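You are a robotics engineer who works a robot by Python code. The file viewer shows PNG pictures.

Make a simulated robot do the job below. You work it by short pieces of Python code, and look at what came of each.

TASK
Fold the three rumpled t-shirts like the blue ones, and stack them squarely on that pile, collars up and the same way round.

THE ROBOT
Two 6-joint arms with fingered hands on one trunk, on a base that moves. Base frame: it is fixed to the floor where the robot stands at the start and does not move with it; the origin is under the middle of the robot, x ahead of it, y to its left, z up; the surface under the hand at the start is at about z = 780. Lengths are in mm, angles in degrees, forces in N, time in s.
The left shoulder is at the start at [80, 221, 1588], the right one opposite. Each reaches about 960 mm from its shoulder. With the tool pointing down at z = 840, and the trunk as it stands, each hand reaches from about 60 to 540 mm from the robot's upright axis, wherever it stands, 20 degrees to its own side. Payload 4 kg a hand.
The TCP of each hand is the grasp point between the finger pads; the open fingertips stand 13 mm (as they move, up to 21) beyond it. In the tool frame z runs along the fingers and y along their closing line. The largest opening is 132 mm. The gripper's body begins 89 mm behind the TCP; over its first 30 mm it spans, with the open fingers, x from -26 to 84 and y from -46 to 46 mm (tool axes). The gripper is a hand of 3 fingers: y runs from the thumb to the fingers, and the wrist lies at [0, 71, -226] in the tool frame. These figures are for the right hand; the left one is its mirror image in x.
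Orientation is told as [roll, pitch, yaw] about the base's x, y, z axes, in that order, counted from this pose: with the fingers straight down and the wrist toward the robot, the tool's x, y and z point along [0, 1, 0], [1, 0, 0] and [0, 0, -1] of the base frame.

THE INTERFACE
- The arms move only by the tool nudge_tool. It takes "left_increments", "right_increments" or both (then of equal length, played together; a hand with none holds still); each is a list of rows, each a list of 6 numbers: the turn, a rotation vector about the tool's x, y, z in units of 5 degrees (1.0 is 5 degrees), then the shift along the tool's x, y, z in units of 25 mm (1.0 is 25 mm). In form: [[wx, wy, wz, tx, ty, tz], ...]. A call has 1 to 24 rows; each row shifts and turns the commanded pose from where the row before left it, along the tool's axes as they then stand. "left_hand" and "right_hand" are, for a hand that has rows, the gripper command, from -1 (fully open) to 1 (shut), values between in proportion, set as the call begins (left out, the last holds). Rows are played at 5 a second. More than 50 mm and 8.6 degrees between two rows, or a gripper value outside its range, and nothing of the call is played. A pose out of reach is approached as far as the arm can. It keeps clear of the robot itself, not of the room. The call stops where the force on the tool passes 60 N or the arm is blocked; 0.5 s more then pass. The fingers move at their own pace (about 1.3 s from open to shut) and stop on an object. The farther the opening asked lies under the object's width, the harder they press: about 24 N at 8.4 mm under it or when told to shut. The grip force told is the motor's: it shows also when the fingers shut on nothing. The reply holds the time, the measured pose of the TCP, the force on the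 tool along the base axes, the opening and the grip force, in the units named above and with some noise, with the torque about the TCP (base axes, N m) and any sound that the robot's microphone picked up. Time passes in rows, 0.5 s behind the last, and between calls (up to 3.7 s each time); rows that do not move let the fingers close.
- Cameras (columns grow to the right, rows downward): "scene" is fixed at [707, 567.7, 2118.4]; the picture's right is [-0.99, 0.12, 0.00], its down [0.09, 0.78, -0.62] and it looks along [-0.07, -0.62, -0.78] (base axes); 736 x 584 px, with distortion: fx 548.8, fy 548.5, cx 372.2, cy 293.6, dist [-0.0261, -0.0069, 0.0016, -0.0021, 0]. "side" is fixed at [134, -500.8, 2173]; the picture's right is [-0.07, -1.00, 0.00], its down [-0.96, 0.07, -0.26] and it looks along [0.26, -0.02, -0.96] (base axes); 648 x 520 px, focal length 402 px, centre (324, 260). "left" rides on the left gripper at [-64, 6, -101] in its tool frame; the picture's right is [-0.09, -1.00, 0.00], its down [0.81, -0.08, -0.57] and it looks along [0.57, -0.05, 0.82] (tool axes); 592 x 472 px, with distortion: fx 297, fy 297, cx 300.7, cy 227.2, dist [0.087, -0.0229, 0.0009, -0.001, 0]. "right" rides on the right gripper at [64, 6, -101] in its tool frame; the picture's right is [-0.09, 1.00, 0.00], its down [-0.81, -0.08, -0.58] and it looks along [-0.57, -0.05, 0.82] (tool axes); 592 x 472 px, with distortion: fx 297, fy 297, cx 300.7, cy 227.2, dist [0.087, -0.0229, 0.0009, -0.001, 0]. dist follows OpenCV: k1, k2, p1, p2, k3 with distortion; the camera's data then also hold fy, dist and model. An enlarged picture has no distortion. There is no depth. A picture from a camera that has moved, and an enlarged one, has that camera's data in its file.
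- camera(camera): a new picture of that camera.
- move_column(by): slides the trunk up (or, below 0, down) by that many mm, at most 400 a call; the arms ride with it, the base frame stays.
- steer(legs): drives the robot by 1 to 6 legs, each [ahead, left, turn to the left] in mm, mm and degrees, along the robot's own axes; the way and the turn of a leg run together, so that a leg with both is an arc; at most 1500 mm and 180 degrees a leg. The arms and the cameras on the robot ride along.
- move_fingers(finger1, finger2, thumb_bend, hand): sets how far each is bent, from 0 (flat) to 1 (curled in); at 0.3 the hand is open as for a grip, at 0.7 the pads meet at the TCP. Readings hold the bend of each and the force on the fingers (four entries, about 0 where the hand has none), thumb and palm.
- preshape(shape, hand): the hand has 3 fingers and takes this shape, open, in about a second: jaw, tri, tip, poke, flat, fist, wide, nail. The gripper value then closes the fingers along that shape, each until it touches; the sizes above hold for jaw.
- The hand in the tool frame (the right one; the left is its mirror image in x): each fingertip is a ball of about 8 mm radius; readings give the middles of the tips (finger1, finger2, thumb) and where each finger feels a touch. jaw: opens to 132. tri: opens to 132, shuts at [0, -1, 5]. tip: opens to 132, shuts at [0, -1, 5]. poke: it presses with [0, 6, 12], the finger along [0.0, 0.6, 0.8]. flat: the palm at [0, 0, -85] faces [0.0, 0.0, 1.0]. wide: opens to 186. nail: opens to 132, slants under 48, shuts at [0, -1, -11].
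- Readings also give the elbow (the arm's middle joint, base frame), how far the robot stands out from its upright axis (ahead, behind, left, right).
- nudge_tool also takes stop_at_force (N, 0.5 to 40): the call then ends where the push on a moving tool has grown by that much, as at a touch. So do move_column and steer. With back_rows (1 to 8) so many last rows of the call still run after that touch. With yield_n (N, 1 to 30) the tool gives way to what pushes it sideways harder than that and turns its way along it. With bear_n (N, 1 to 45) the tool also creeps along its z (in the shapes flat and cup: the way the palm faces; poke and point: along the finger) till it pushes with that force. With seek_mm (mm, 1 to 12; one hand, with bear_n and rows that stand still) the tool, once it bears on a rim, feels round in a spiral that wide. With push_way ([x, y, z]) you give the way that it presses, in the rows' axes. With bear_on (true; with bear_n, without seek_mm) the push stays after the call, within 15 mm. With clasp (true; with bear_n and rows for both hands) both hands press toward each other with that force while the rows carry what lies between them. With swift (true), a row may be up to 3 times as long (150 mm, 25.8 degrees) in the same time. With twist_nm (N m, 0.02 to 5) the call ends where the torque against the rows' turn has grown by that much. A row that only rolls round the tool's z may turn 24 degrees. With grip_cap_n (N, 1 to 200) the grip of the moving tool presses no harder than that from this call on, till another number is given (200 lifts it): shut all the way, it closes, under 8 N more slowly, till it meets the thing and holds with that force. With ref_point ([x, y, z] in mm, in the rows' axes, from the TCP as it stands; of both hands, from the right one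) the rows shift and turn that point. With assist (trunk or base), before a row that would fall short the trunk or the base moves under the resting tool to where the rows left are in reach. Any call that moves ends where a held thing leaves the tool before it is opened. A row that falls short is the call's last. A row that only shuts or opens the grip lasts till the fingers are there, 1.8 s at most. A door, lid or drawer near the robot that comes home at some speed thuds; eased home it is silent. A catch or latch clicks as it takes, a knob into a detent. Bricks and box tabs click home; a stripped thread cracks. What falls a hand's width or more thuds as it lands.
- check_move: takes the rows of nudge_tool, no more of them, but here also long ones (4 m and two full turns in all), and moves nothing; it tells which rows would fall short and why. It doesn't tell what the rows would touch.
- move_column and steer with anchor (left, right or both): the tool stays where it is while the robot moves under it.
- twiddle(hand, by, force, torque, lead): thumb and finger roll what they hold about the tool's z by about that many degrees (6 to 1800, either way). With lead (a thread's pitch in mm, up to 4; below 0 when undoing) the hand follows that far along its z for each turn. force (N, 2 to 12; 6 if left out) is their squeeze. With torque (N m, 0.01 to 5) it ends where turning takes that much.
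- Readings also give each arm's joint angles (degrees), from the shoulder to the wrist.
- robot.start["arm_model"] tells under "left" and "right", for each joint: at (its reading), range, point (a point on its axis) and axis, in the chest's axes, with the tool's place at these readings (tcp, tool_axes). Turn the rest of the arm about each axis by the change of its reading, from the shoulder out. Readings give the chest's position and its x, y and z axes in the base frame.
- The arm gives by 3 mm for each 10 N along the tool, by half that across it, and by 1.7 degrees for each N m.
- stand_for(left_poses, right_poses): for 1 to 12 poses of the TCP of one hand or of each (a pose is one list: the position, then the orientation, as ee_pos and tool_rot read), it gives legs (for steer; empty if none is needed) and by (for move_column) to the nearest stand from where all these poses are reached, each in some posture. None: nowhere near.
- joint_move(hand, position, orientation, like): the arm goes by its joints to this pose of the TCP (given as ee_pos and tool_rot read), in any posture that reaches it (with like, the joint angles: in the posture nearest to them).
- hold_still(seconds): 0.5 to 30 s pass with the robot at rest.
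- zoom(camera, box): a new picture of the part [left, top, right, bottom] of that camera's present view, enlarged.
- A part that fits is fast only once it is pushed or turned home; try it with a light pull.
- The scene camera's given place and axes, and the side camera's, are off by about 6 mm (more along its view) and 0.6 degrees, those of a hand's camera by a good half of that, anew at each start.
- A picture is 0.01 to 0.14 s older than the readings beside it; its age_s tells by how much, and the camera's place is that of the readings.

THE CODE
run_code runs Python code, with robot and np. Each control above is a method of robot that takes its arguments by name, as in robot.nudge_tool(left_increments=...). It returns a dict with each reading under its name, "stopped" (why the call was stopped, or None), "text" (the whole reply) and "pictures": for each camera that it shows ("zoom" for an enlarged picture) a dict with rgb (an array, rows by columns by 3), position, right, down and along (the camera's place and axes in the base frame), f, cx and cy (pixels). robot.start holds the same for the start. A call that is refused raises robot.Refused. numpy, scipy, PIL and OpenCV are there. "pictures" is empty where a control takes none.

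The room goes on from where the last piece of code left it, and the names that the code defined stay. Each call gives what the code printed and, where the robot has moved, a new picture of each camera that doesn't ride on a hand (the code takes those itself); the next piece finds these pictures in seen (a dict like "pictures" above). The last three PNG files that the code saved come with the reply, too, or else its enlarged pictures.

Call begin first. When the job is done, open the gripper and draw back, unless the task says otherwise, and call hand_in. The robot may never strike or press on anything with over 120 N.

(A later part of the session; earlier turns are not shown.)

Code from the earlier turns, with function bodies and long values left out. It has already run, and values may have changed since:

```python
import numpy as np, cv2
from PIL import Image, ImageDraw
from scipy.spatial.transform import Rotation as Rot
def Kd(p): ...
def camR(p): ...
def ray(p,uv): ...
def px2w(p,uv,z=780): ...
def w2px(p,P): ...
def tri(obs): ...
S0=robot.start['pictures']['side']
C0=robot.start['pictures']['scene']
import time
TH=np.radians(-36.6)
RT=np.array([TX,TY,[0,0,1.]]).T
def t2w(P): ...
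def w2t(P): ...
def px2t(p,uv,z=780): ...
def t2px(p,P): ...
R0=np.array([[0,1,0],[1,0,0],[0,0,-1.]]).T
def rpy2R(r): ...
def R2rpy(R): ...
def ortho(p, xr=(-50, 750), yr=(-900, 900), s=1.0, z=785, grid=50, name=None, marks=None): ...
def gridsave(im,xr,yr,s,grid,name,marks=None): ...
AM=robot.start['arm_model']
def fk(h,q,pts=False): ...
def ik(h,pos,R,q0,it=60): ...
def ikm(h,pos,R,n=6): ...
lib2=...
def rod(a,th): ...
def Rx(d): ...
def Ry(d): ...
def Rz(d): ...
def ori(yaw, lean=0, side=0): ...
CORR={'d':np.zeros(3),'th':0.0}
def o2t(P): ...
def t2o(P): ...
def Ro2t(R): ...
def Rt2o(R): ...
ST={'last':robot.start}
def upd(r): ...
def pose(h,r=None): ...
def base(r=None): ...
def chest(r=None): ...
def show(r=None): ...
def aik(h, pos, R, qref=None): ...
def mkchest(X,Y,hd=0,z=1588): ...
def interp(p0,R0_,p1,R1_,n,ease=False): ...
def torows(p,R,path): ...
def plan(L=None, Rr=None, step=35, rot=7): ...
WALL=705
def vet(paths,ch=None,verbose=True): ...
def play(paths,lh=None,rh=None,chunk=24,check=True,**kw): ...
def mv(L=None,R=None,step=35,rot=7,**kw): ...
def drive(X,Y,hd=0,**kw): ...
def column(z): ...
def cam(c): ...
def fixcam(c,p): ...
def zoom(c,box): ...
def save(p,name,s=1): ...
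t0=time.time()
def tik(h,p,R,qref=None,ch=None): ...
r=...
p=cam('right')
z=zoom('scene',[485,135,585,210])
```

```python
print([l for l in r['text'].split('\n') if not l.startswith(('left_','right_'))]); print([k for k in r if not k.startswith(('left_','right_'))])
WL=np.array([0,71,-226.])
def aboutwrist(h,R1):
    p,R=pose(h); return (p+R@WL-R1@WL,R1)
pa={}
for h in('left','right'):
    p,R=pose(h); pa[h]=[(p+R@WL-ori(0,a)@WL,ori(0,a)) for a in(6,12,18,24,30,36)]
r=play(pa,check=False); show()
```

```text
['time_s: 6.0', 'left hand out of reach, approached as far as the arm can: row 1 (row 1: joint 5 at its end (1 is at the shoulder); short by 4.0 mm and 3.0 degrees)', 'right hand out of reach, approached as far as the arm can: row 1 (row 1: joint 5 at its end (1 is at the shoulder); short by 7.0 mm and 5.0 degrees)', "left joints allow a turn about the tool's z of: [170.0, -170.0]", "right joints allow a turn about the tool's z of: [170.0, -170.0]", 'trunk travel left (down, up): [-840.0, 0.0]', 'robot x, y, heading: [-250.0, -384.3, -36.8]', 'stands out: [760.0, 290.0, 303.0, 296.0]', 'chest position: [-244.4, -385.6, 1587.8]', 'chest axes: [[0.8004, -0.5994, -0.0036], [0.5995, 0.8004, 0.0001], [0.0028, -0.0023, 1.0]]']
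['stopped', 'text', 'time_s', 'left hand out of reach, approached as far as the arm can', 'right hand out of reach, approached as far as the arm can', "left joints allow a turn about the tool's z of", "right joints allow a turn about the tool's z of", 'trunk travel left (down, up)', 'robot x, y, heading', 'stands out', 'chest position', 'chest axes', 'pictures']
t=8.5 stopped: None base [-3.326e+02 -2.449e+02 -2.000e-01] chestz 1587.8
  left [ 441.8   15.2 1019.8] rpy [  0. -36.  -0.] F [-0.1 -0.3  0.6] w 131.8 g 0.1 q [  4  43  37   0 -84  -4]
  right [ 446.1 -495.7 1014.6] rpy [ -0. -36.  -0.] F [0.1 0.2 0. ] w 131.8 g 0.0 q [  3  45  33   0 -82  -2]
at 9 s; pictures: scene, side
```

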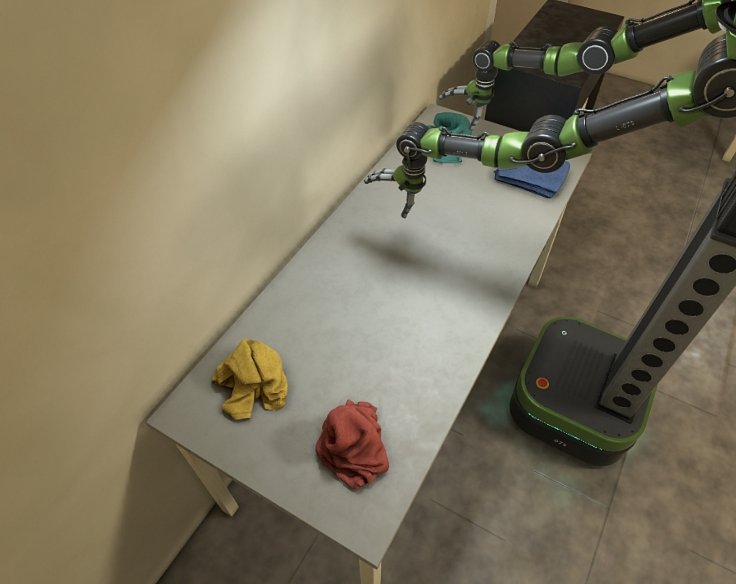

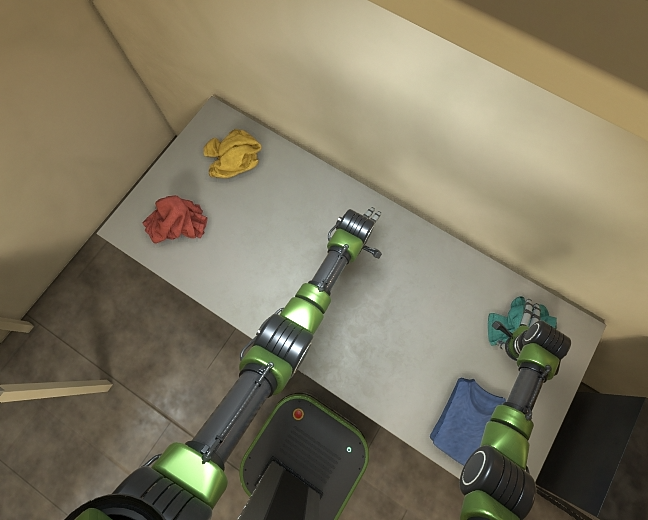

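```python
KNOWN={'stopped','text','time_s',"left joints allow a turn about the tool's z of","right joints allow a turn about the tool's z of",'trunk travel left (down, up)','robot x, y, heading','stands out','chest position','chest axes','pictures','arm_model'}
KL={'ee_pos','tool_rot','ft_force','moment','gripper_width','finger_force','shape','bend','finger forces','fingertips','joint angles','elbow'}
def extras(r):
    return {k:v for k,v in r.items() if k not in KNOWN and not (k.startswith(('left_','right_')) and k.split('_',1)[1] in KL)}
def upd(r):
    if 'left_ee_pos' in r: ST['last']=r
    e=extras(r)
    if e: print('  EXTRA',e)
    return r
def play(paths,lh=None,rh=None,chunk=24,check=True,**kw):
    if check and not vet(paths): raise Exception('vet failed')
    n=len(next(iter(paths.values()))); i=0
    while i<n:
        a={}
        for h,pa in paths.items(): a[h+'_increments']=torows(*pose(h),pa[i:i+chunk])
        if lh is not None and 'left' in paths: a['left_hand']=lh
        if rh is not None and 'right' in paths: a['right_hand']=rh
        r=upd(robot.nudge_tool(**a,**kw)); i+=chunk
        if any('out of reach' in k for k in r): show(); raise Exception('fell short')
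        if r['stopped']:
            if 'stop_at_force' in kw: break
            show(); raise Exception('stopped '+str(r['stopped']))
    return r
t0=time.time()
for cz in (1588,1480,1350):
  ch=mkchest(-220,0,0,cz)
  for Y in(-250,0,):
    print('cz',cz,'Y',Y,' X=',list(range(0,700,50)))
    for yaw,lean in ((0,0),(45,0),(90,0),(135,0),(180,0),(-135,0),(-90,0),(-45,0),(-90,30),(90,30)):
        line=''
        for X in range(0,700,50):
            s=tik('right',[X,Y,790],ori(yaw,lean),None,ch)
            line+='%4d'%s[0][1] if s and s[0][1]>0 else '   -'
        print('  %4d %3d'%(yaw,lean),line)
print(time.time()-t0)
```

```text
cz 1588 Y -250  X= [0, 50, 100, 150, 200, 250, 300, 350, 400, 450, 500, 550, 600, 650]
     0   0   14  13  12  14  19   -   -   -   -   -   -   -   -   -
    45   0   21  20  20  21  24  19   -   -   -   -   -   -   -   -
    90   0   39  39  40  40  42  43  17   -   -   -   -   -   -   -
   135   0   34  40  46  53  60  56  44  19   -   -   -   -   -   -
   180   0   32  29  16  10   6   4   3   4   -   -   -   -   -   -
  -135   0   37  42  48  54  62  54  41   -   -   -   -   -   -   -
   -90   0   28  31  32  34  37  40   -   -   -   -   -   -   -   -
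   -45   0   16  16  17  18  22   -   -   -   -   -   -   -   -   -
   -90  30   25  35  43  47  51  54  44  25   -   -   -   -   -   -
    90  30   32  36  42  48  55  57  47  31   -   -   -   -   -   -
cz 1588 Y 0  X= [0, 50, 100, 150, 200, 250, 300, 350, 400, 450, 500, 550, 600, 650]
     0   0   23  21  21  25   -   -   -   -   -   -   -   -   -   -
    45   0   13  14  17  24   -   -   -   -   -   -   -   -   -   -
    90   0   16  18  22  27   -   -   -   -   -   -   -   -   -   -
   135   0   30  35  40  44  42  24   -   -   -   -   -   -   -   -
   180   0   33  44  53  61  54  44  27   -   -   -   -   -   -   -
  -135   0   32   7   -  12  23  33  30   -   -   -   -   -   -   -
   -90   0   48  53  59  59  49  34   -   -   -   -   -   -   -   -
   -45   0   44  40  38  37  30   -   -   -   -   -   -   -   -   -
   -90  30   25  16  50  55  58  50  38   -   -   -   -   -   -   -
    90  30   17  21  26  31  35   -   -   -   -   -   -   -   -   -
cz 1480 Y -250  X= [0, 50, 100, 150, 200, 250, 300, 350, 400, 450, 500, 550, 600, 650]
     0   0    -   -   -   -   -   -   2   -   -   -   -   -   -   -
    45   0    5   4   3   3   3   6   9  17   -   -   -   -   -   -
    90   0   26  26  26  26  26  27  29  33  30   -   -   -   -   -
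   135   0   24  31  38  45  52  52  52  53  52  30   -   -   -   -
   180   0   22  16   8   3   1   -   -   -   -   -   -   -   -   -
  -135   0   28  34  40  47  49  51  52  55  50  26   -   -   -   -
   -90   0   14  16  17  19  20  22  25  29  23   -   -   -   -   -
   -45   0    -   -   -   -   0   3   7  16   -   -   -   -   -   -
   -90  30   11  23  31  36  39  41  43  46  48  43   -   -   -   -
    90  30   21  26  32  39  46  50  51  52  54  46  13   -   -   -
cz 1480 Y 0  X= [0, 50, 100, 150, 200, 250, 300, 350, 400, 450, 500, 550, 600, 650]
     0   0    5   2   1   0   2   6   -   -   -   -   -   -   -   -
    45   0    -   -   -   -   -   4   -   -   -   -   -   -   -   -
    90   0    -   -   2   5   9  14  21   -   -   -   -   -   -   -
   135   0   14  19  24  28  32  36  41  43   -   -   -   -   -   -
   180   0   33  44  51  50  43  39  35  33  33   -   -   -   -   -
  -135   0   19   1   -   5  12  18  22  27  34   -   -   -   -   -
   -90   0   40  46  51  48  46  45  46  44   -   -   -   -   -   -
   -45   0   30  25  22  20  19  20  23   -   -   -   -   -   -   -
   -90  30   18  22  41  46  52  58  65  66  54  37   -   -   -   -
    90  30    -   3   8  13  18  23  27  33  27   -   -   -   -   -
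cz 1350 Y -250  X= [0, 50, 100, 150, 200, 250, 300, 350, 400, 450, 500, 550, 600, 650]
     0   0    -   -   -   -   -   -   -   -   -   -   -   -   -   -
    45   0    -   -   -   -   -   -   -   -   -  12   -   -   -   -
    90   0   10  10   9   9   9  10  12  14  18  23  15   -   -   -
   135   0   11  14  18  23  29  36  38  40  41  43  47  17   -   -
   180   0   10   9   3   0   -   -   -   -   -   -   -   -   -   -
  -135   0   13  16  20  25  31  33  34  36  39  43  49   -   -   -
   -90   0    -   -   0   2   3   5   8  11  15  21   -   -   -   -
   -45   0    -   -   -   -   -   -   -   -   -   -   -   -   -   -
   -90  30    -   9  18  22  25  27  29  30  33  36  39  45   -   -
    90  30   12  16  19  22  27  33  36  36  38  40  43  48   -   -
cz 1350 Y 0  X= [0, 50, 100, 150, 200, 250, 300, 350, 400, 450, 500, 550, 600, 650]
     0   0    -   -   -   -   -   -   -   -   -   -   -   -   -   -
    45   0    -   -   -   -   -   -   -   -   -   -   -   -   -   -
    90   0    -   -   -   -   -   -   -   4  12   -   -   -   -   -
   135   0    -   2   7  11  15  19  23  27  33  39   -   -   -   -
   180   0   22  25  28  32  32  28  25  22  21  20  21   -   -   -
  -135   0   12   -   -   1   7  11  14  18  21  25  30   -   -   -
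   -90   0   20  23  28  31  29  28  28  30  32  38   -   -   -   -
   -45   0   14   8   5   3   1   2   3   6  12   -   -   -   -   -
   -90  30    6  21  24  27  32  37  44  52  54  56  59  40   -   -
    90  30    -   -   -   -   3   7  12  16  20  26  33   -   -   -
1.4117023944854736
at 9 s; pictures: none, as the robot has not moved
```

```python
cors=np.array([[700,850,780],[0,850,780],[0,-850,780],[700,-850,780.]])
FULL={'side':S0,'scene':C0}
def zat(c,P,half=20):
    uv=t2px(FULL[c],P); H,W=FULL[c]['rgb'].shape[:2]
    hw=half*W/H
    l=int(np.clip(uv[0]-hw,0,W-2*hw)); t=int(np.clip(uv[1]-half,0,H-2*half))
    return zoom(c,[l,t,l+2*hw,t+2*half])
ZC={}
for c in('side','scene'):
    tiles=[]
    for i,P in enumerate(cors):
        z=zat(c,P,44); ZC[c,i]=z
        uv=t2px(z,P); u0,v0=int(uv[0])-75,int(uv[1])-75
        pad=np.pad(z['rgb'],((100,100),(100,100),(0,0)))
        t=pad[v0+100:v0+250,u0+100:u0+250]
        I=Image.fromarray(t).resize((450,450),Image.BICUBIC); d=ImageDraw.Draw(I)
        for k in range(0,450,50): d.line([(k,0),(k,8)],fill='yellow'); d.line([(0,k),(8,k)],fill='yellow')
        z['off']=(u0,v0); tiles.append(np.array(I)); print(c,i,z['f'],uv)
    save(np.vstack([np.hstack(tiles[:2]),np.hstack(tiles[2:])]),c+'.png')
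```

```text
side 0 2367.4 [326.76743857 260.48291985]
side 1 2367.4 [326.37854209 261.21610313]
side 2 2367.4 [324.903566  510.1836898]
side 3 2367.4 [410.37432513 260.69429922]
scene 0 3585.8 [373.75088306 292.96236608]
scene 1 3572.6 [370.08077931 482.04573191]
scene 2 3536.0 [367.33575388 297.16333702]
scene 3 3559.3 [367.65067241 296.56712508]
at 9 s; pictures: side.png, scene.png
```

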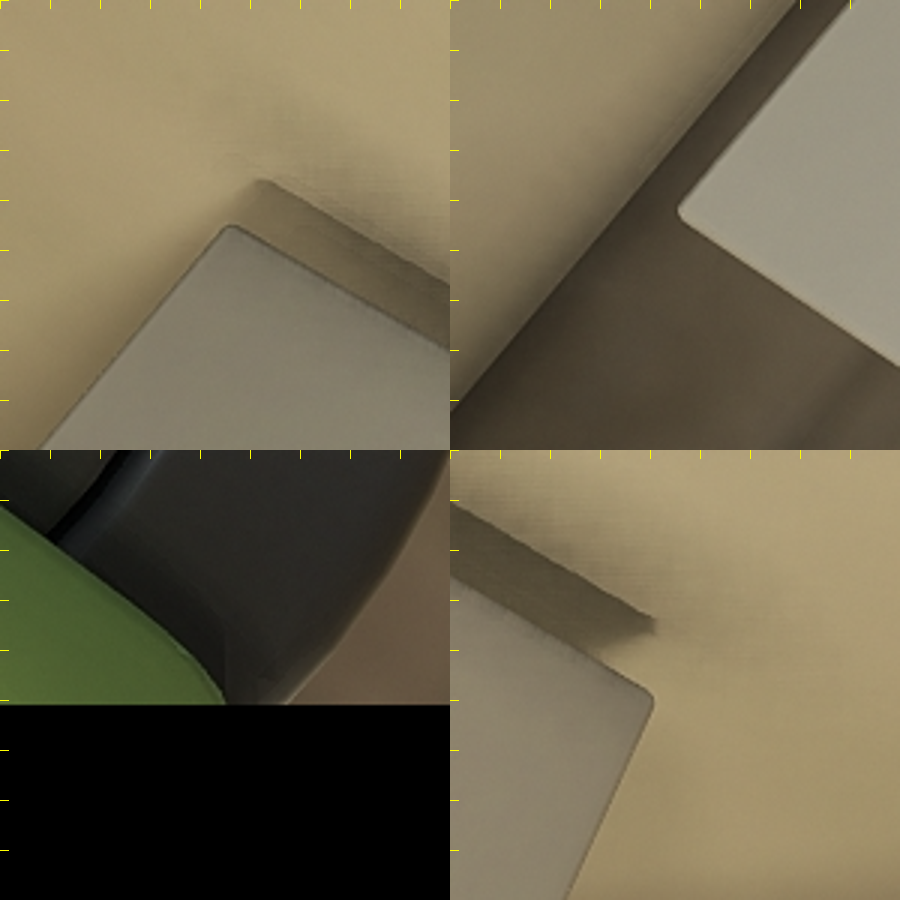

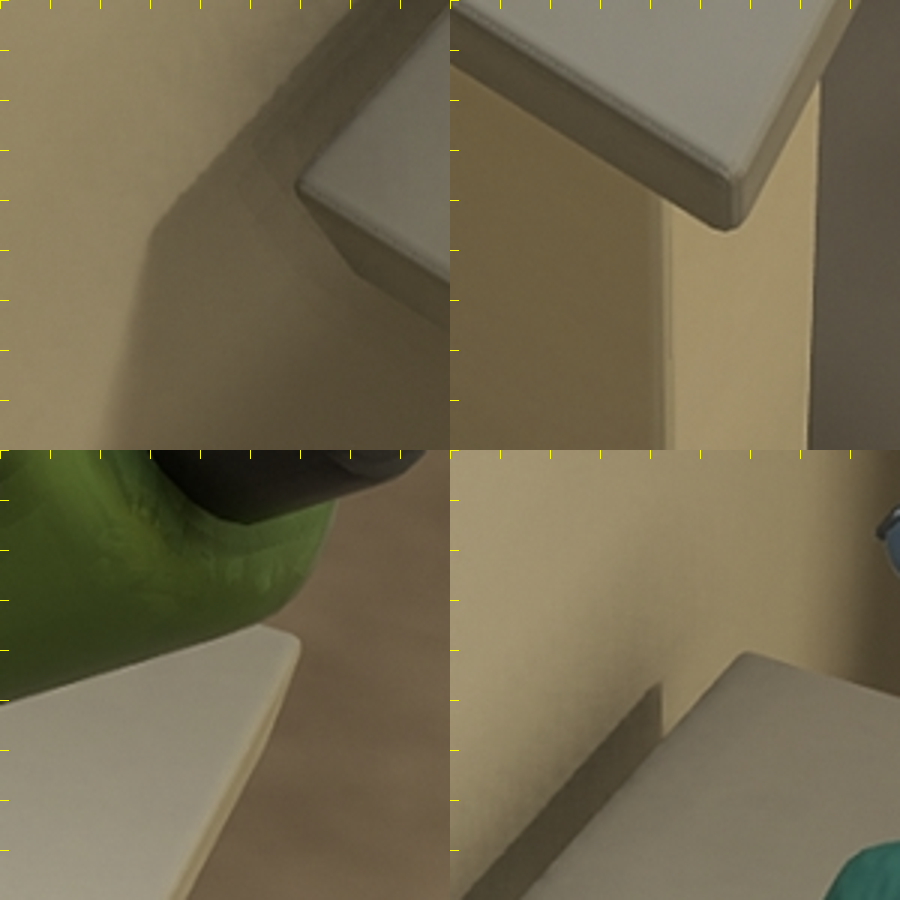

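```python
from scipy.optimize import least_squares
obs={'side':[(0,(229,221)),(1,(224,212)),(3,(208,247))],'scene':[(0,(296,185)),(1,(286,180)),(2,(304,188)),(3,(296,199))]}
CAL={}
def applycal(p,x):
    p=dict(p); dR=Rot.from_rotvec(np.radians(x[3:6])).as_matrix()
    p['position']=np.array(p['position'])+x[:3]
    for k in('right','down','along'): p[k]=dR@np.array(p[k])
    return p
for c in obs:
    def res(x):
        o=[]
        for i,(u,v) in obs[c]:
            z=ZC[c,i]; uv=np.array(z['off'])+np.array([u,v])/3-0.33
            o+=list((t2px(applycal(z,x),cors[i])-uv)/1.5)
        if c=='side': o+=list((t2px(applycal(S0,x),cors[2])-[519,517])/1.0)
        return np.r_[o,x[:3]/8,x[3:]/0.6]
    s=least_squares(res,np.zeros(6)); CAL[c]=s.x; print(c,s.x.round(2),s.fun.round(1))
def fixcam(c,p):
    p=dict(p)
    if c in('left','right'):
        p['position']=t2w(o2t(p['position']))
        for k in('right','down','along'): p[k]=RT@Ro2t(np.array(p[k]))
        return p
    return applycal(p,CAL[c])
FULL={'side':applycal(S0,CAL['side']),'scene':applycal(C0,CAL['scene'])}
# retract and turn hands
mv(L=[([200,60,1000],ori(0,36)),([150,60,950],ori(90,20))],R=[([200,-450,1000],ori(0,36)),([150,-400,950],ori(-90,20))])
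drive(-200,-150); column(1480); show()
```

```text
side [ 1.86  0.01  1.87 -0.1   0.09  0.17] [ 0.6 -0.2 -0.2  0.3 -0.2 -0.6 -0.6  1.5  0.2  0.   0.2 -0.2  0.2  0.3]
scene [-1.58  4.29 -4.92 -0.06 -0.33  0.23] [ 0.4 -0.5 -0.1  0.5  0.1  0.1 -0.6 -0.1 -0.2  0.5 -0.6 -0.1 -0.5  0.4]
t=18.4 stopped: None base [-195.4 -149.8   -0.2] chestz 1481.4
  left [283.9 151.3 843.5] rpy [-20.   0.  90.] F [-0.3 -0.3 -0.7] w 131.8 g 0.0 q [ 26  -3  91  44 -90  57]
  right [ 277.8 -309.9  845.1] rpy [ 20.   0. -90.] F [0.1 0.1 0. ] w 131.8 g 0.0 q [  2  -9  97  43 -75  74]
at 18 s; pictures: scene, side
```

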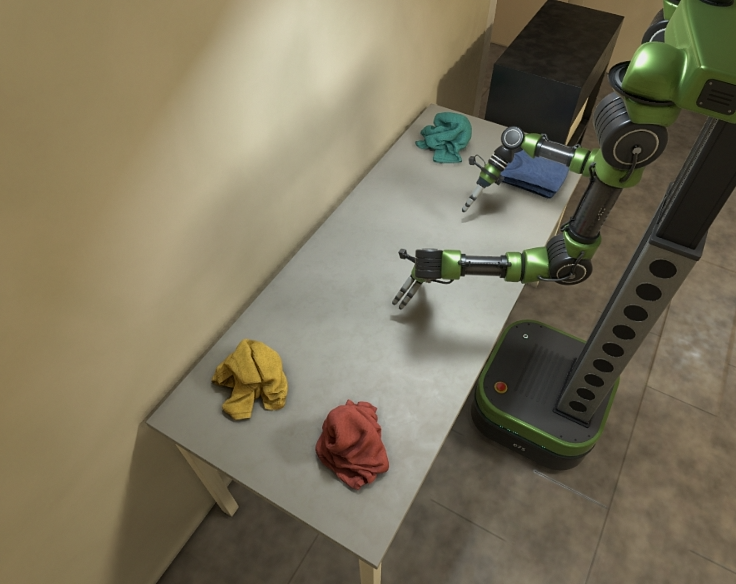

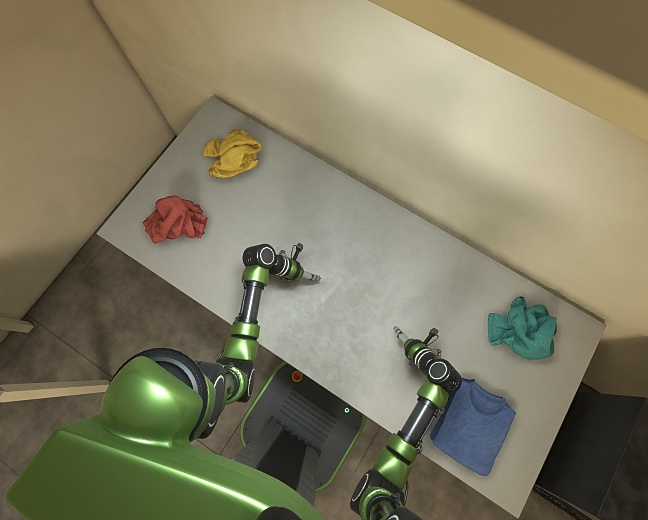

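```python
mv(L=([280,150,815],ori(90)),R=([280,-300,815],ori(-90)))
for h in('left','right'):
    p,R=pose(h)
    r=play({h:interp(p,R,p-[0,0,40],R,10)},stop_at_force=3); print(r['stopped']); show()
    print(r[h+'_fingertips'],r[h+'_finger forces'])
def tips(h,r=None):
    r=r or ST['last']; p,R=pose(h,r); return p+np.array(r[h+'_fingertips'])@R.T
def tipview(cams=('side','scene'),hs=('left','right'),name='a.png'):
    rows=[]
    for c in cams:
        t=[]
        for h in hs:
            T=tips(h); z=zat(c,T.mean(0),44); I=Image.fromarray(z['rgb']); d=ImageDraw.Draw(I)
            for P in T:
                u,v=t2px(z,P); rr=8*z['f']/np.linalg.norm(t2w(P)-z['position']); d.ellipse([u-rr,v-rr,u+rr,v+rr],outline=(255,0,0))
            t.append(np.array(I)[:520,:648] if c=='side' else np.array(I)[32:552,44:692])
        rows.append(np.hstack(t))
    save(np.vstack(rows),name)
print(tips('left'),tips('right'))
tipview()
```

```text
EXTRA {'left_touch': [[-12.7, 73.9, 11.5], [11.6, 74.1, 12.1], [-0.5, -74.6, 12.1]], 'stopped in row 8 (left hand)': "the force on the tool changed by as much as was asked; the commanded pose now lies on the row's line, as far along as the tool got"}
stopped in row 8 (left hand): the force on the tool changed by as much as was asked; the commanded pose now lies on the row's line, as far along as the tool got
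t=21.7 stopped: stopped in row 8 (left hand): the force on the tool changed by as much as was asked; the commanded pose now lies on the row's line, as far along as the tool got base [-195.4 -149.8   -0.2] chestz 1481.1
  left [280.5 149.8 792.7] rpy [ 0.  0. 90.] F [-0.9  0.3  2. ] w 131.8 g 0.1 q [ 21   9  71  37 -95  68]
  right [ 281.5 -299.4  813.9] rpy [  0.  -0. -90.] F [ 0.   0.1 -0.1] w 131.8 g 0.1 q [  0   4  81  40 -86  86]
[[-11.9, 74.0, 4.9], [11.6, 73.5, 5.0], [0.3, -74.8, 4.7]] [0.4, 0.4, 0.0, 0.0, 0.7, 0.0]
  EXTRA {'left_touch': [[-11.7, 73.7, 12.5], [12.5, 74.4, 12.8], [0.2, -74.2, 11.9]], 'right_touch': [None, [-11.3, 74.5, 12.7], [0.6, -75.3, 11.9]], 'stopped in row 8 (right hand)': "the force on the tool changed by as much as was asked; the commanded pose now lies on the row's line, as far along as the tool got"}
stopped in row 8 (right hand): the force on the tool changed by as much as was asked; the commanded pose now lies on the row's line, as far along as the tool got
t=23.8 stopped: stopped in row 8 (right hand): the force on the tool changed by as much as was asked; the commanded pose now lies on the row's line, as far along as the tool got base [-195.4 -149.8   -0.2] chestz 1481.1
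  left [280.3 149.6 792.7] rpy [ 0.  0. 90.] F [ 0.1 -0.8  1.3] w 129.8 g 0.1 q [ 21   9  71  37 -95  68]
  right [ 281.3 -301.1  792.6] rpy [  0.  -0. -90.] F [ 0.1 -0.7  1.6] w 131.8 g 0.1 q [  0   5  76  40 -83  84]
[[11.8, 73.5, 4.2], [-12.1, 73.6, 5.1], [-0.1, -75.5, 3.9]] [0.3, 0.3, 0.0, 0.1, 0.5, 0.0]
[[292.15064314 223.60143438 787.7584911 ]
 [268.65043724 223.10143438 787.74052202]
 [280.35350755  76.00143438 788.59967591]] [[ 293.50925479 -374.59297082  788.52828803]
 [ 269.61011422 -374.81967961  787.62846394]
 [ 280.82925774 -225.65702459  788.56823365]]
at 24 s; pictures: scene, side, a.png
```

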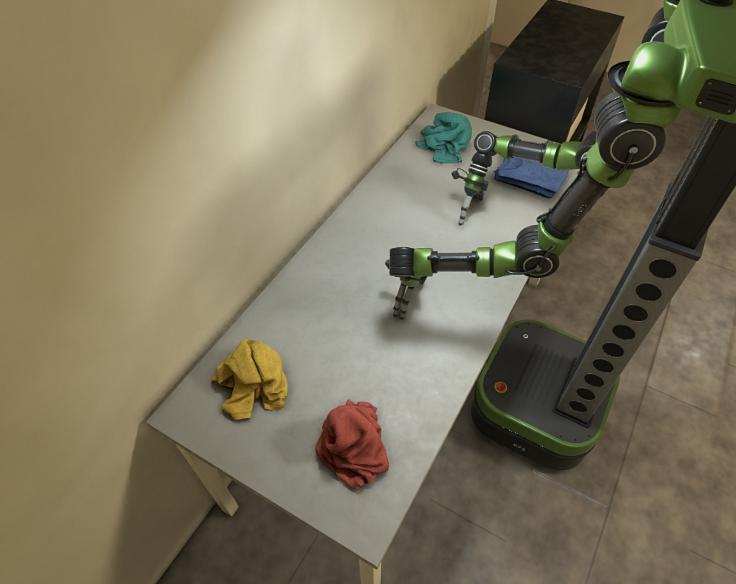

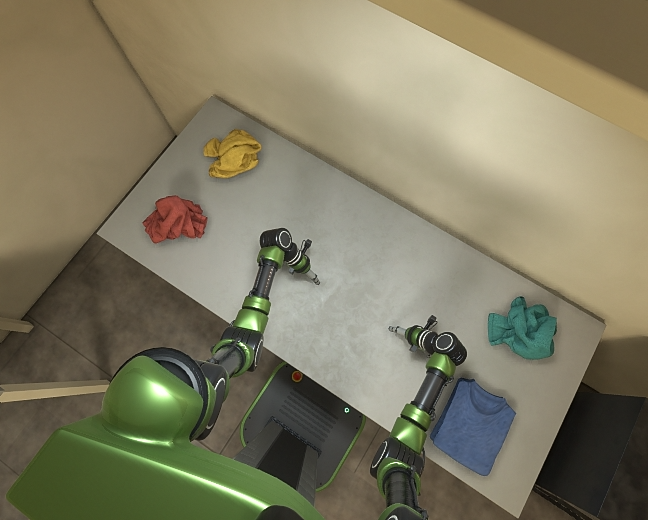

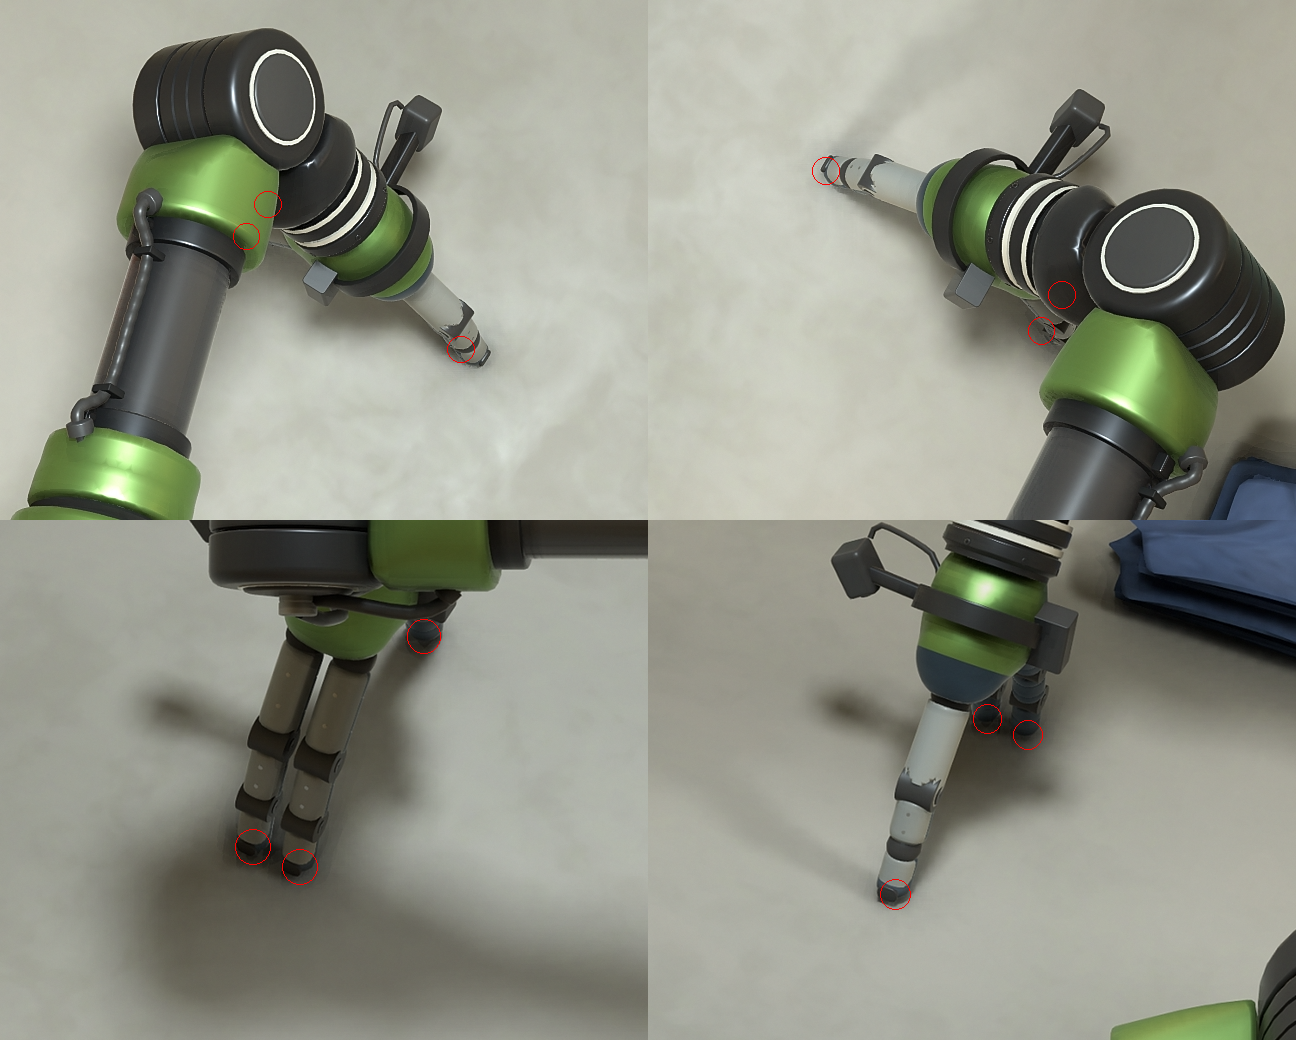

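```python
CORR['d']=np.array([0,-5.,0])
KL|={'touch'}
def extras(r):
    return {k:v for k,v in r.items() if k not in KNOWN and not k.startswith('stopped in') and not (k.startswith(('left_','right_')) and k.split('_',1)[1] in KL)}
def zbox(c,xr,yr,zr=(780,860)):
    P=np.array([[x,y,z] for x in xr for y in yr for z in zr],float); uv=t2px(FULL[c],P)
    H,W=FULL[c]['rgb'].shape[:2]
    lo=uv.min(0); hi=uv.max(0); ctr=(lo+hi)/2; w=max(hi[0]-lo[0],(hi[1]-lo[1])*W/H); w=min(w,W); h=w*H/W
    l=np.clip(ctr[0]-w/2,0,W-w); t=np.clip(ctr[1]-h/2,0,H-h)
    return zoom(c,[l,t,l+w,t+h])
def top(xr=(-20,720),yr=(-450,450),s=1.3,z=785,name='top.png',tile=None,marks=None,grid=50,c='side',enh=False):
    # mosaic of enlarged side pictures, rectified into the table frame
    xs=np.arange(xr[1],xr[0],-1/s); ys=np.arange(yr[1],yr[0],-1/s)
    Y,X=np.meshgrid(ys,xs); P=np.c_[X.ravel(),Y.ravel(),np.full(X.size,z)]
    uv=t2px(FULL[c],P); H,W=FULL[c]['rgb'].shape[:2]
    k=min(6,max(1.0,s*3.6)); tw,th=W/k,H/k
    lo=np.maximum(uv.min(0),0); hi=np.minimum(uv.max(0),[W,H])
    nx=max(1,int(np.ceil((hi[0]-lo[0]-8)/(tw-8)))); ny=max(1,int(np.ceil((hi[1]-lo[1]-8)/(th-8))))
    acc=np.zeros(X.shape+(3,)); wt=np.zeros(X.shape)
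    for l in np.linspace(lo[0],hi[0]-tw,nx) if nx>1 else [(lo[0]+hi[0]-tw)/2]:
        for t in np.linspace(lo[1],hi[1]-th,ny) if ny>1 else [(lo[1]+hi[1]-th)/2]:
            l=np.clip(l,0,W-tw); t=np.clip(t,0,H-th)
            if not ((uv[:,0]>l+4)&(uv[:,0]<l+tw-4)&(uv[:,1]>t+4)&(uv[:,1]<t+th-4)).any(): continue
            p=zoom(c,[l,t,l+tw,t+th]); m=t2px(p,P).reshape(X.shape+(2,)).astype(np.float32)
            h_,w_=p['rgb'].shape[:2]
            im=cv2.remap(np.ascontiguousarray(p['rgb']),m[...,0],m[...,1],cv2.INTER_CUBIC,borderMode=cv2.BORDER_REPLICATE).astype(float)
            w=np.clip(np.minimum(np.minimum(m[...,0],w_-1-m[...,0]),np.minimum(m[...,1],h_-1-m[...,1])),0,60)
            acc+=im*w[...,None]; wt+=w
    im=(acc/np.maximum(wt,1e-6)[...,None]).clip(0,255).astype(np.uint8)
    ST['top']=(im,xr,yr,s)
    if enh:
        lab=cv2.cvtColor(im,cv2.COLOR_RGB2LAB); lab[...,0]=cv2.createCLAHE(3.0,(4,4)).apply(lab[...,0]); im=cv2.cvtColor(lab,cv2.COLOR_LAB2RGB)
    gridsave(im,xr,yr,s,grid,name,marks)
mv(L=([200,200,950],ori(90,10)),R=([250,-350,950],ori(-90,10)))
t0=time.time()
top((380,700),(-780,-440),2.2,z=800,name='a.png'); print(time.time()-t0)
save(zbox('scene',(420,640),(-720,-480)),'b.png')
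```

```text
VET left row 4 limit [213. 191. 924.] [  33.   -3.    0.  107.   42. -116.   69.]
Traceback (most recent call last):
  File "code13", line 35, in <module>
    mv(L=([200,200,950],ori(90,10)),R=([250,-350,950],ori(-90,10)))
    ~~^^^^^^^^^^^^^^^^^^^^^^^^^^^^^^^^^^^^^^^^^^^^^^^^^^^^^^^^^^^^^
  File "code9", line 12, in play
    if check and not vet(paths): raise Exception('vet failed')
                                 ^^^^^^^^^^^^^^^^^^^^^^^^^^^^^
Exception: vet failed
at 24 s; pictures: none, as the robot has not moved
```

```python
def marg(h,p,R,ch=None):
    s=tik(h,p,R,None,ch)
    s=[o for o in s if o[0][5]<5] or s
    return s[0][1] if s else -99
def al(h,p,yaw=None,lean=0,m=12,side=0,ch=None):
    if yaw is None: yaw=90 if h=='left' else -90
    best=None
    for a in range(lean,115,5):
        g=marg(h,p,ori(yaw,a,side),ch)
        if g>=m: return (np.array(p,float),ori(yaw,a,side))
        if best is None or g>best[0]: best=(g,a)
    return (np.array(p,float),ori(yaw,best[1],side))
def aL(p,yaw=90,lean=0,**k): return al('left',p,yaw,lean,**k)
def aR(p,yaw=-90,lean=0,**k): return al('right',p,yaw,lean,**k)
mv(L=aL([250,200,950],lean=30),R=aR([250,-330,950],lean=30)); show()
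t0=time.time()
top((380,700),(-780,-440),2.2,z=800,name='a.png'); print(time.time()-t0)
save(zbox('scene',(420,640),(-720,-480)),'b.png')
```

```text
t=25.6 stopped: None base [-195.4 -154.8   -0.2] chestz 1480.8
  left [248.7 201.5 951.1] rpy [-35.  -0.  90.] F [0.8 0.5 0.5] w 131.1 g 0.0 q [  41  -10  112   52 -102   47]
  right [ 250.1 -330.2  949.3] rpy [ 30.   0. -90.] F [ 0.7  0.3 -0.2] w 131.8 g 0.1 q [  5 -19 120  44 -80  74]
8.003560304641724
at 26 s; pictures: scene, side, a.png, b.png
```

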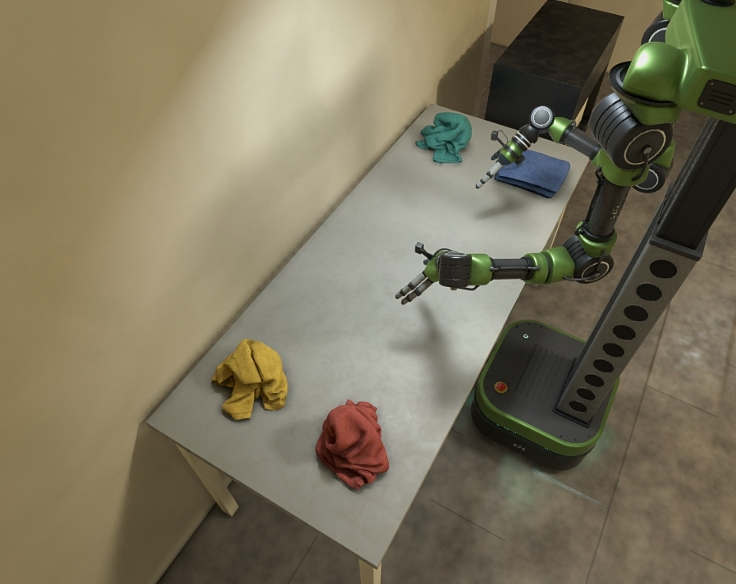

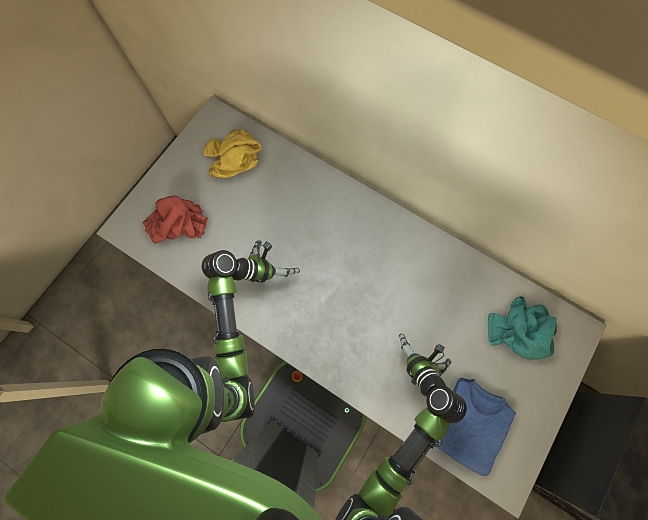

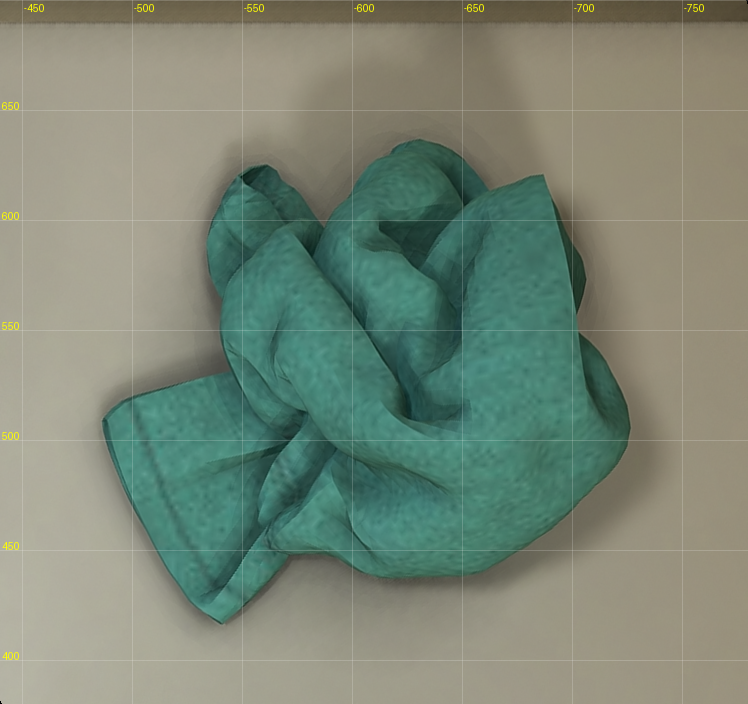

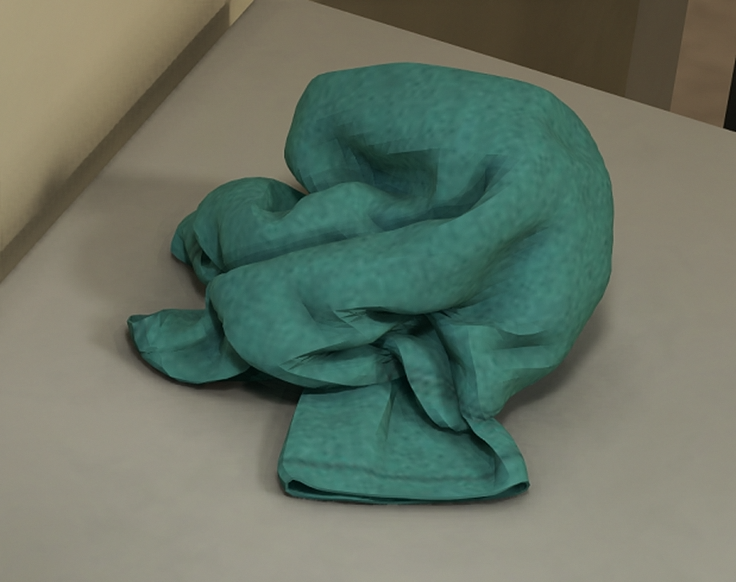

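```python
Z=[0,0,0,0,0,0]
def grip(h,v,n=1,**kw):
    hs=[h] if isinstance(h,str) else h; a={}
    for k in hs: a[k+'_increments']=[Z]*n; a[k+'_hand']=float(v)
    return upd(robot.nudge_tool(**a,**kw))
TAB=[]
for v in(-1,-0.6,-0.3,0,0.2,0.4,0.6,0.8,0.9,1):
    r=grip('right',v); TAB.append((v,r['right_gripper_width'],np.mean([t[2] for t in r['right_fingertips']])))
    print(v,r['time_s'],r['right_gripper_width'],r['right_finger_force'],r['right_fingertips'],r['right_bend'])
r=grip('right',-0.2)
for cz in(1480,1420,1360):
    print(cz,[marg('right',[475,-520,790],ori(y,l),mkchest(-195,-155,0,cz)).__round__() for y in(-150,-120,30) for l in (0,15)])
```

```text
EXTRA {'left_mean force': [-0.1, 0.27, 0.37], 'right_mean force': [-0.03, 0.15, -0.2]}
-1 26.0 131.8 0.0 [[11.8, 73.5, 4.2], [-12.1, 73.6, 5.1], [-0.1, -75.5, 3.9]] [0.3, 0.3, 0.3]
  EXTRA {'left_mean force': [0.08, -0.26, 0.15], 'right_mean force': [-0.15, -0.13, -0.06]}
-0.6 27.4 106.8 0.1 [[12.7, 61.4, 5.9], [-11.5, 60.8, 5.6], [0.2, -62.4, 4.2]] [0.38, 0.38, 0.38]
  EXTRA {'left_mean force': [-0.08, 0.08, 0.02], 'right_mean force': [0.05, -0.05, -0.1]}
-0.3 28.8 85.6 0.1 [[11.6, 51.1, 4.9], [-11.9, 50.9, 5.3], [0.1, -51.7, 4.4]] [0.44, 0.44, 0.44]
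  EXTRA {'left_mean force': [-0.23, -0.01, 0.0], 'right_mean force': [-0.09, 0.02, 0.26]}
0 30.0 65.1 0.0 [[12.4, 41.0, 4.9], [-11.9, 40.7, 4.7], [-0.5, -41.8, 3.4]] [0.5, 0.5, 0.5]
  EXTRA {'left_mean force': [-0.15, 0.06, -0.01], 'right_mean force': [0.03, 0.02, -0.16]}
0.2 31.2 51.9 0.2 [[11.3, 33.8, 5.1], [-12.1, 34.1, 4.3], [0.2, -34.7, 4.0]] [0.54, 0.54, 0.54]
  EXTRA {'left_mean force': [-0.34, -0.04, 0.02], 'right_mean force': [0.02, 0.13, -0.22]}
0.4 32.3 39.0 0.0 [[12.4, 26.8, 4.7], [-11.5, 27.2, 5.0], [-0.3, -29.1, 4.4]] [0.58, 0.58, 0.58]
  EXTRA {'left_mean force': [-0.09, 0.02, -0.14], 'right_mean force': [-0.14, -0.13, 0.17]}
0.6 33.3 24.2 0.0 [[11.5, 19.7, 5.4], [-12.0, 20.2, 4.1], [0.2, -18.7, 2.8]] [0.63, 0.63, 0.63]
  EXTRA {'left_mean force': [-0.21, 0.01, 0.02], 'right_mean force': [-0.37, -0.07, -0.12]}
0.8 34.1 13.5 0.1 [[12.5, 15.3, 4.8], [-12.2, 15.0, 4.7], [0.6, -14.8, 3.9]] [0.66, 0.66, 0.66]
  EXTRA {'left_mean force': [-0.17, -0.02, -0.07], 'right_mean force': [0.1, 0.19, -0.06]}
0.9 35.2 6.7 0.1 [[12.6, 11.3, 4.7], [-11.9, 10.5, 4.6], [-0.4, -12.6, 4.1]] [0.68, 0.68, 0.68]
  EXTRA {'left_mean force': [-0.13, -0.1, 0.05], 'right_mean force': [0.13, 0.23, 0.06]}
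1 36.2 0.0 24.0 [[11.4, 2.1, 3.5], [-12.0, 1.9, 4.6], [0.2, -0.9, 1.2]] [0.73, 0.73, 0.73]
  EXTRA {'left_mean force': [-0.04, -0.01, 0.03], 'right_mean force': [-0.15, -0.08, 0.02]}
1480 [-99, 38, -99, 19, -99, -99]
1420 [46, 58, 27, 47, -99, 23]
1360 [48, 58, 34, 40, -99, 13]
at 37 s; pictures: scene, side
```

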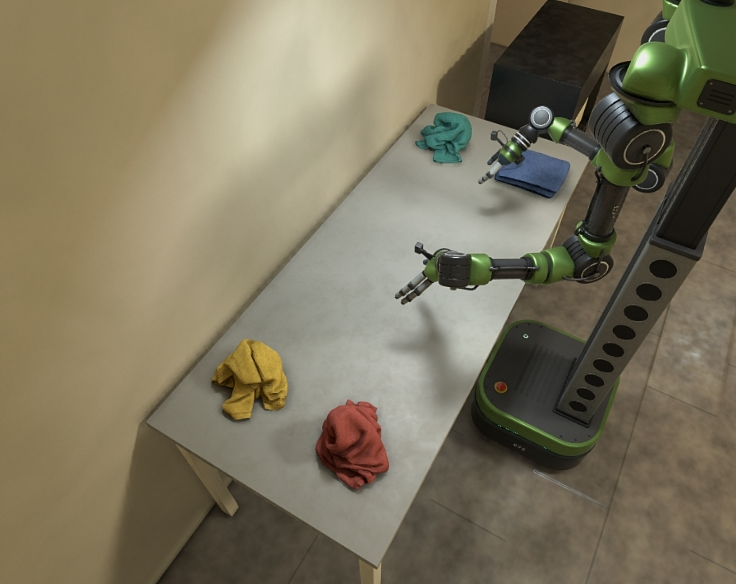

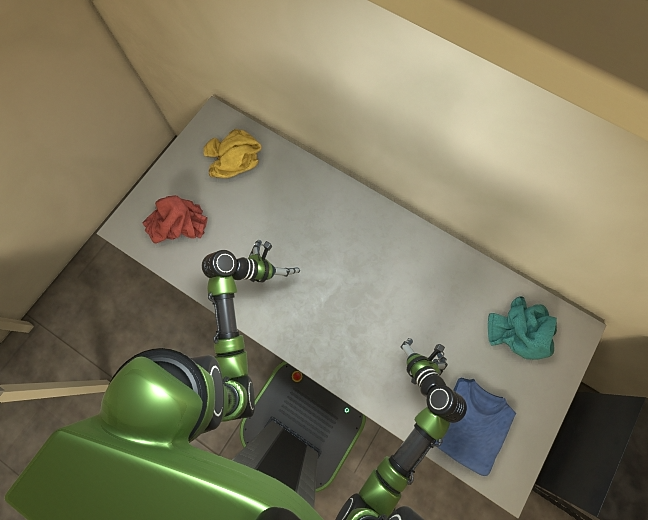

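```python
KL|={'mean force'}
def gv(w): return float(np.clip(1-2*w/132,-1,1))
column(1420)
mv(R=[aR([350,-400,930],-120,20),([470,-515,900],ori(-150,5)),([470,-519,830],ori(-150,0))],rh=gv(75)); show()
save(cam('right'),'a.png',1.5)
tipview(hs=('right',),name='b.png')
```

```text
t=41.6 stopped: None base [-195.4 -154.8   -0.2] chestz 1421.3
  left [248.6 199.7 889.8] rpy [-35.  -0.  90.] F [ 0.1 -0.   0. ] w 131.1 g 0.2 q [  41  -10  112   52 -102   47]
  right [ 471.4 -521.8  828.7] rpy [  -0.   -0. -150.] F [ 0.7 -0.4 -0.5] w 75.7 g 0.0 q [ 18  30  57  33 -62 122]
at 42 s; pictures: scene, side, a.png, b.png
```

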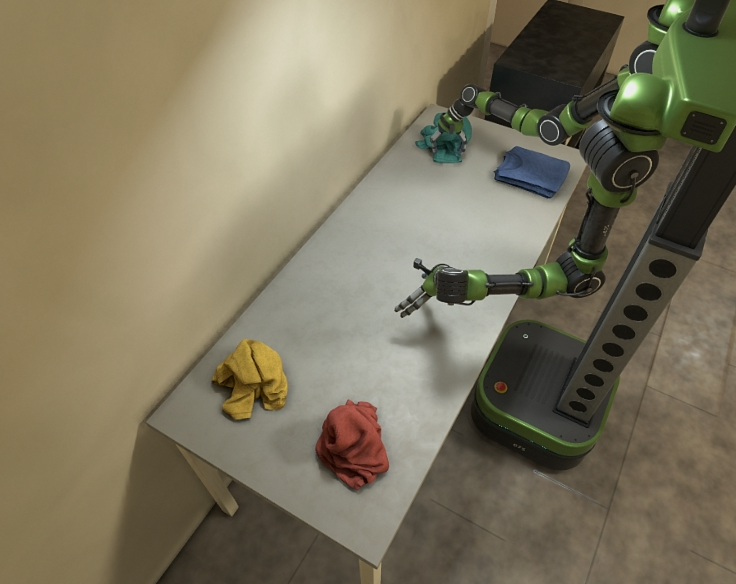

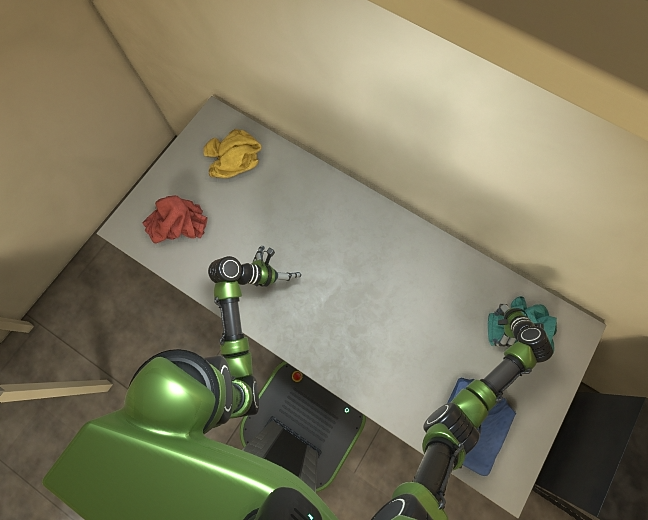

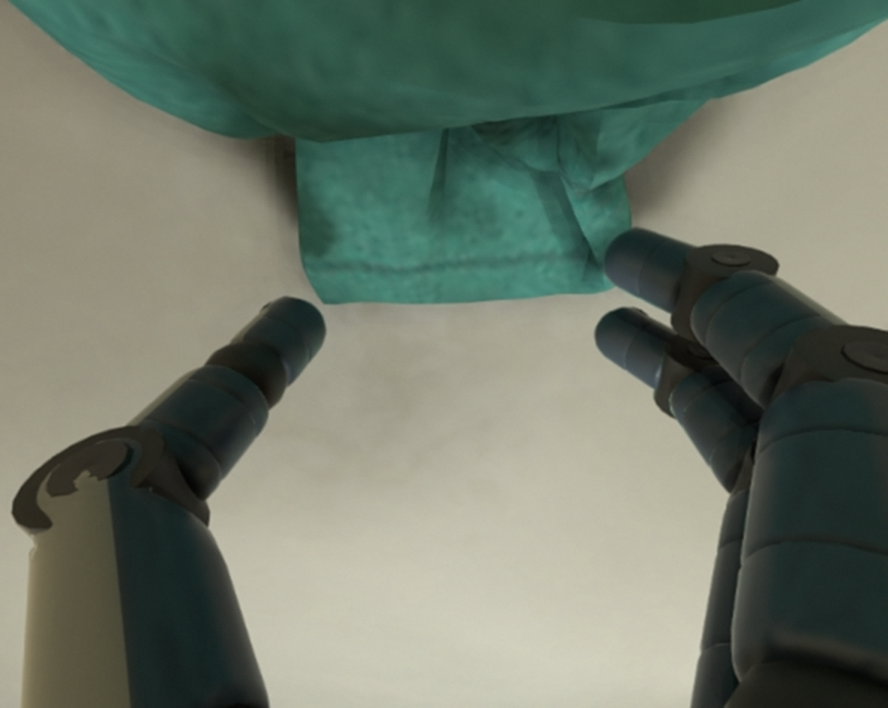

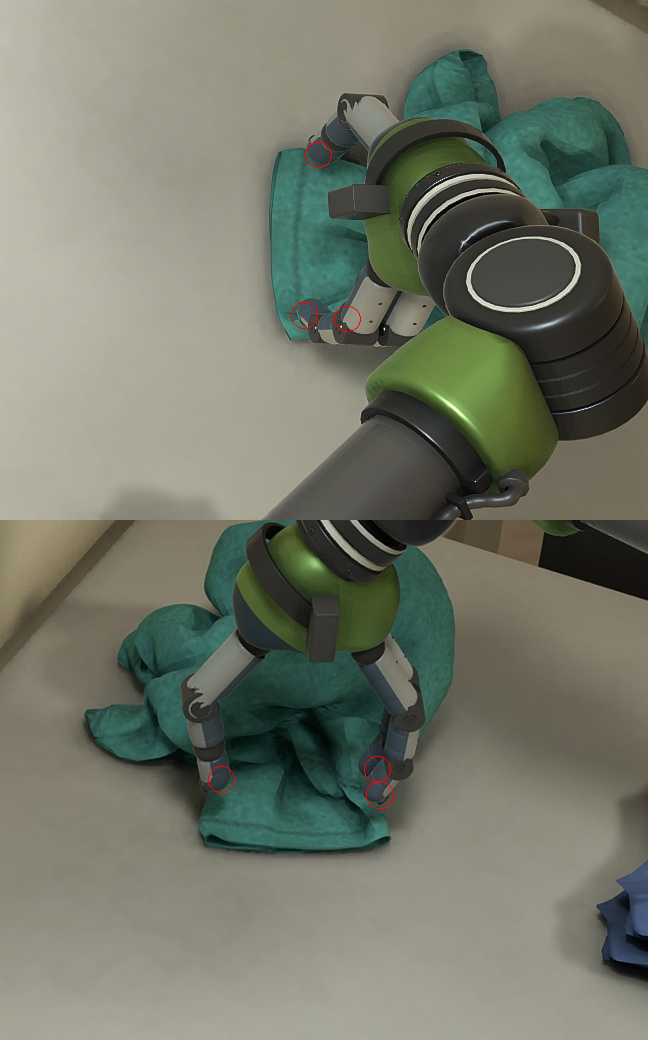

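```python
def touch(h,f=3,zmin=788,step=4):
    p,R=pose(h); q=p.copy(); q[2]=zmin; n=max(2,int(np.ceil((p[2]-zmin)/step)))
    return play({h:interp(p,R,q,R,n)},stop_at_force=f,check=False)
def brief(h):
    r=ST['last']; p,R=pose(h)
    print('   ',h,'t',r['time_s'],p.round(1),'F',(RT.T@np.array(r[h+'_ft_force'])).round(1),'w',r[h+'_gripper_width'],'g',r[h+'_finger_force'],r[h+'_finger forces'])
t0=time.time()
h='right'
mv(R=([471,-521,812],None))
touch(h); brief(h)
r=upd(robot.nudge_tool(right_increments=[Z]*4,bear_n=6)); brief(h)
for w in(50,25):
    r=grip(h,gv(w),3,bear_n=6); brief(h)
r=grip(h,1,4,bear_n=6); brief(h)
p,R=pose(h); mv(R=(p+[0,10,50],None),step=15); brief(h)
print(time.time()-t0)
save(cam('right'),'a.png',1.5); save(zbox('scene',(400,640),(-720,-440)),'b.png')
```

```text
right t 44.2 [ 471.2 -518.9  796.5] F [-0.1 -0.6  1.7] w 75.6 g 0.1 [0.0, 0.1, 0.1, 0.0, 0.0, 0.0]
    right t 45.2 [ 472.  -519.   795.5] F [-0.7 -0.   6.1] w 75.0 g 0.0 [0.0, 0.0, 0.0, 0.0, 0.0, 0.1]
    right t 46.5 [ 472.4 -519.5  795.7] F [1.1 0.4 3.1] w 27.6 g 3.4 [0.0, 0.1, 0.0, 0.0, 0.0, 0.0]
    right t 47.5 [ 472.1 -519.3  795.6] F [-1.7  0.1  7.2] w 22.6 g 1.1 [0.0, 0.0, 0.0, 0.1, 0.1, 0.0]
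    right t 49.0 [ 471.6 -518.9  793.9] F [-1.6 -0.1  7.7] w 12.0 g 23.5 [0.0, 0.0, 0.0, 0.1, 0.0, 0.0]
    right t 50.5 [ 469.9 -509.   840.5] F [-0.   0.9 -0.7] w 10.5 g 24.0 [0.0, 0.0, 0.0, 0.0, 0.0, 0.1]
80.92446255683899
at 51 s; pictures: scene, side, a.png, b.png
```

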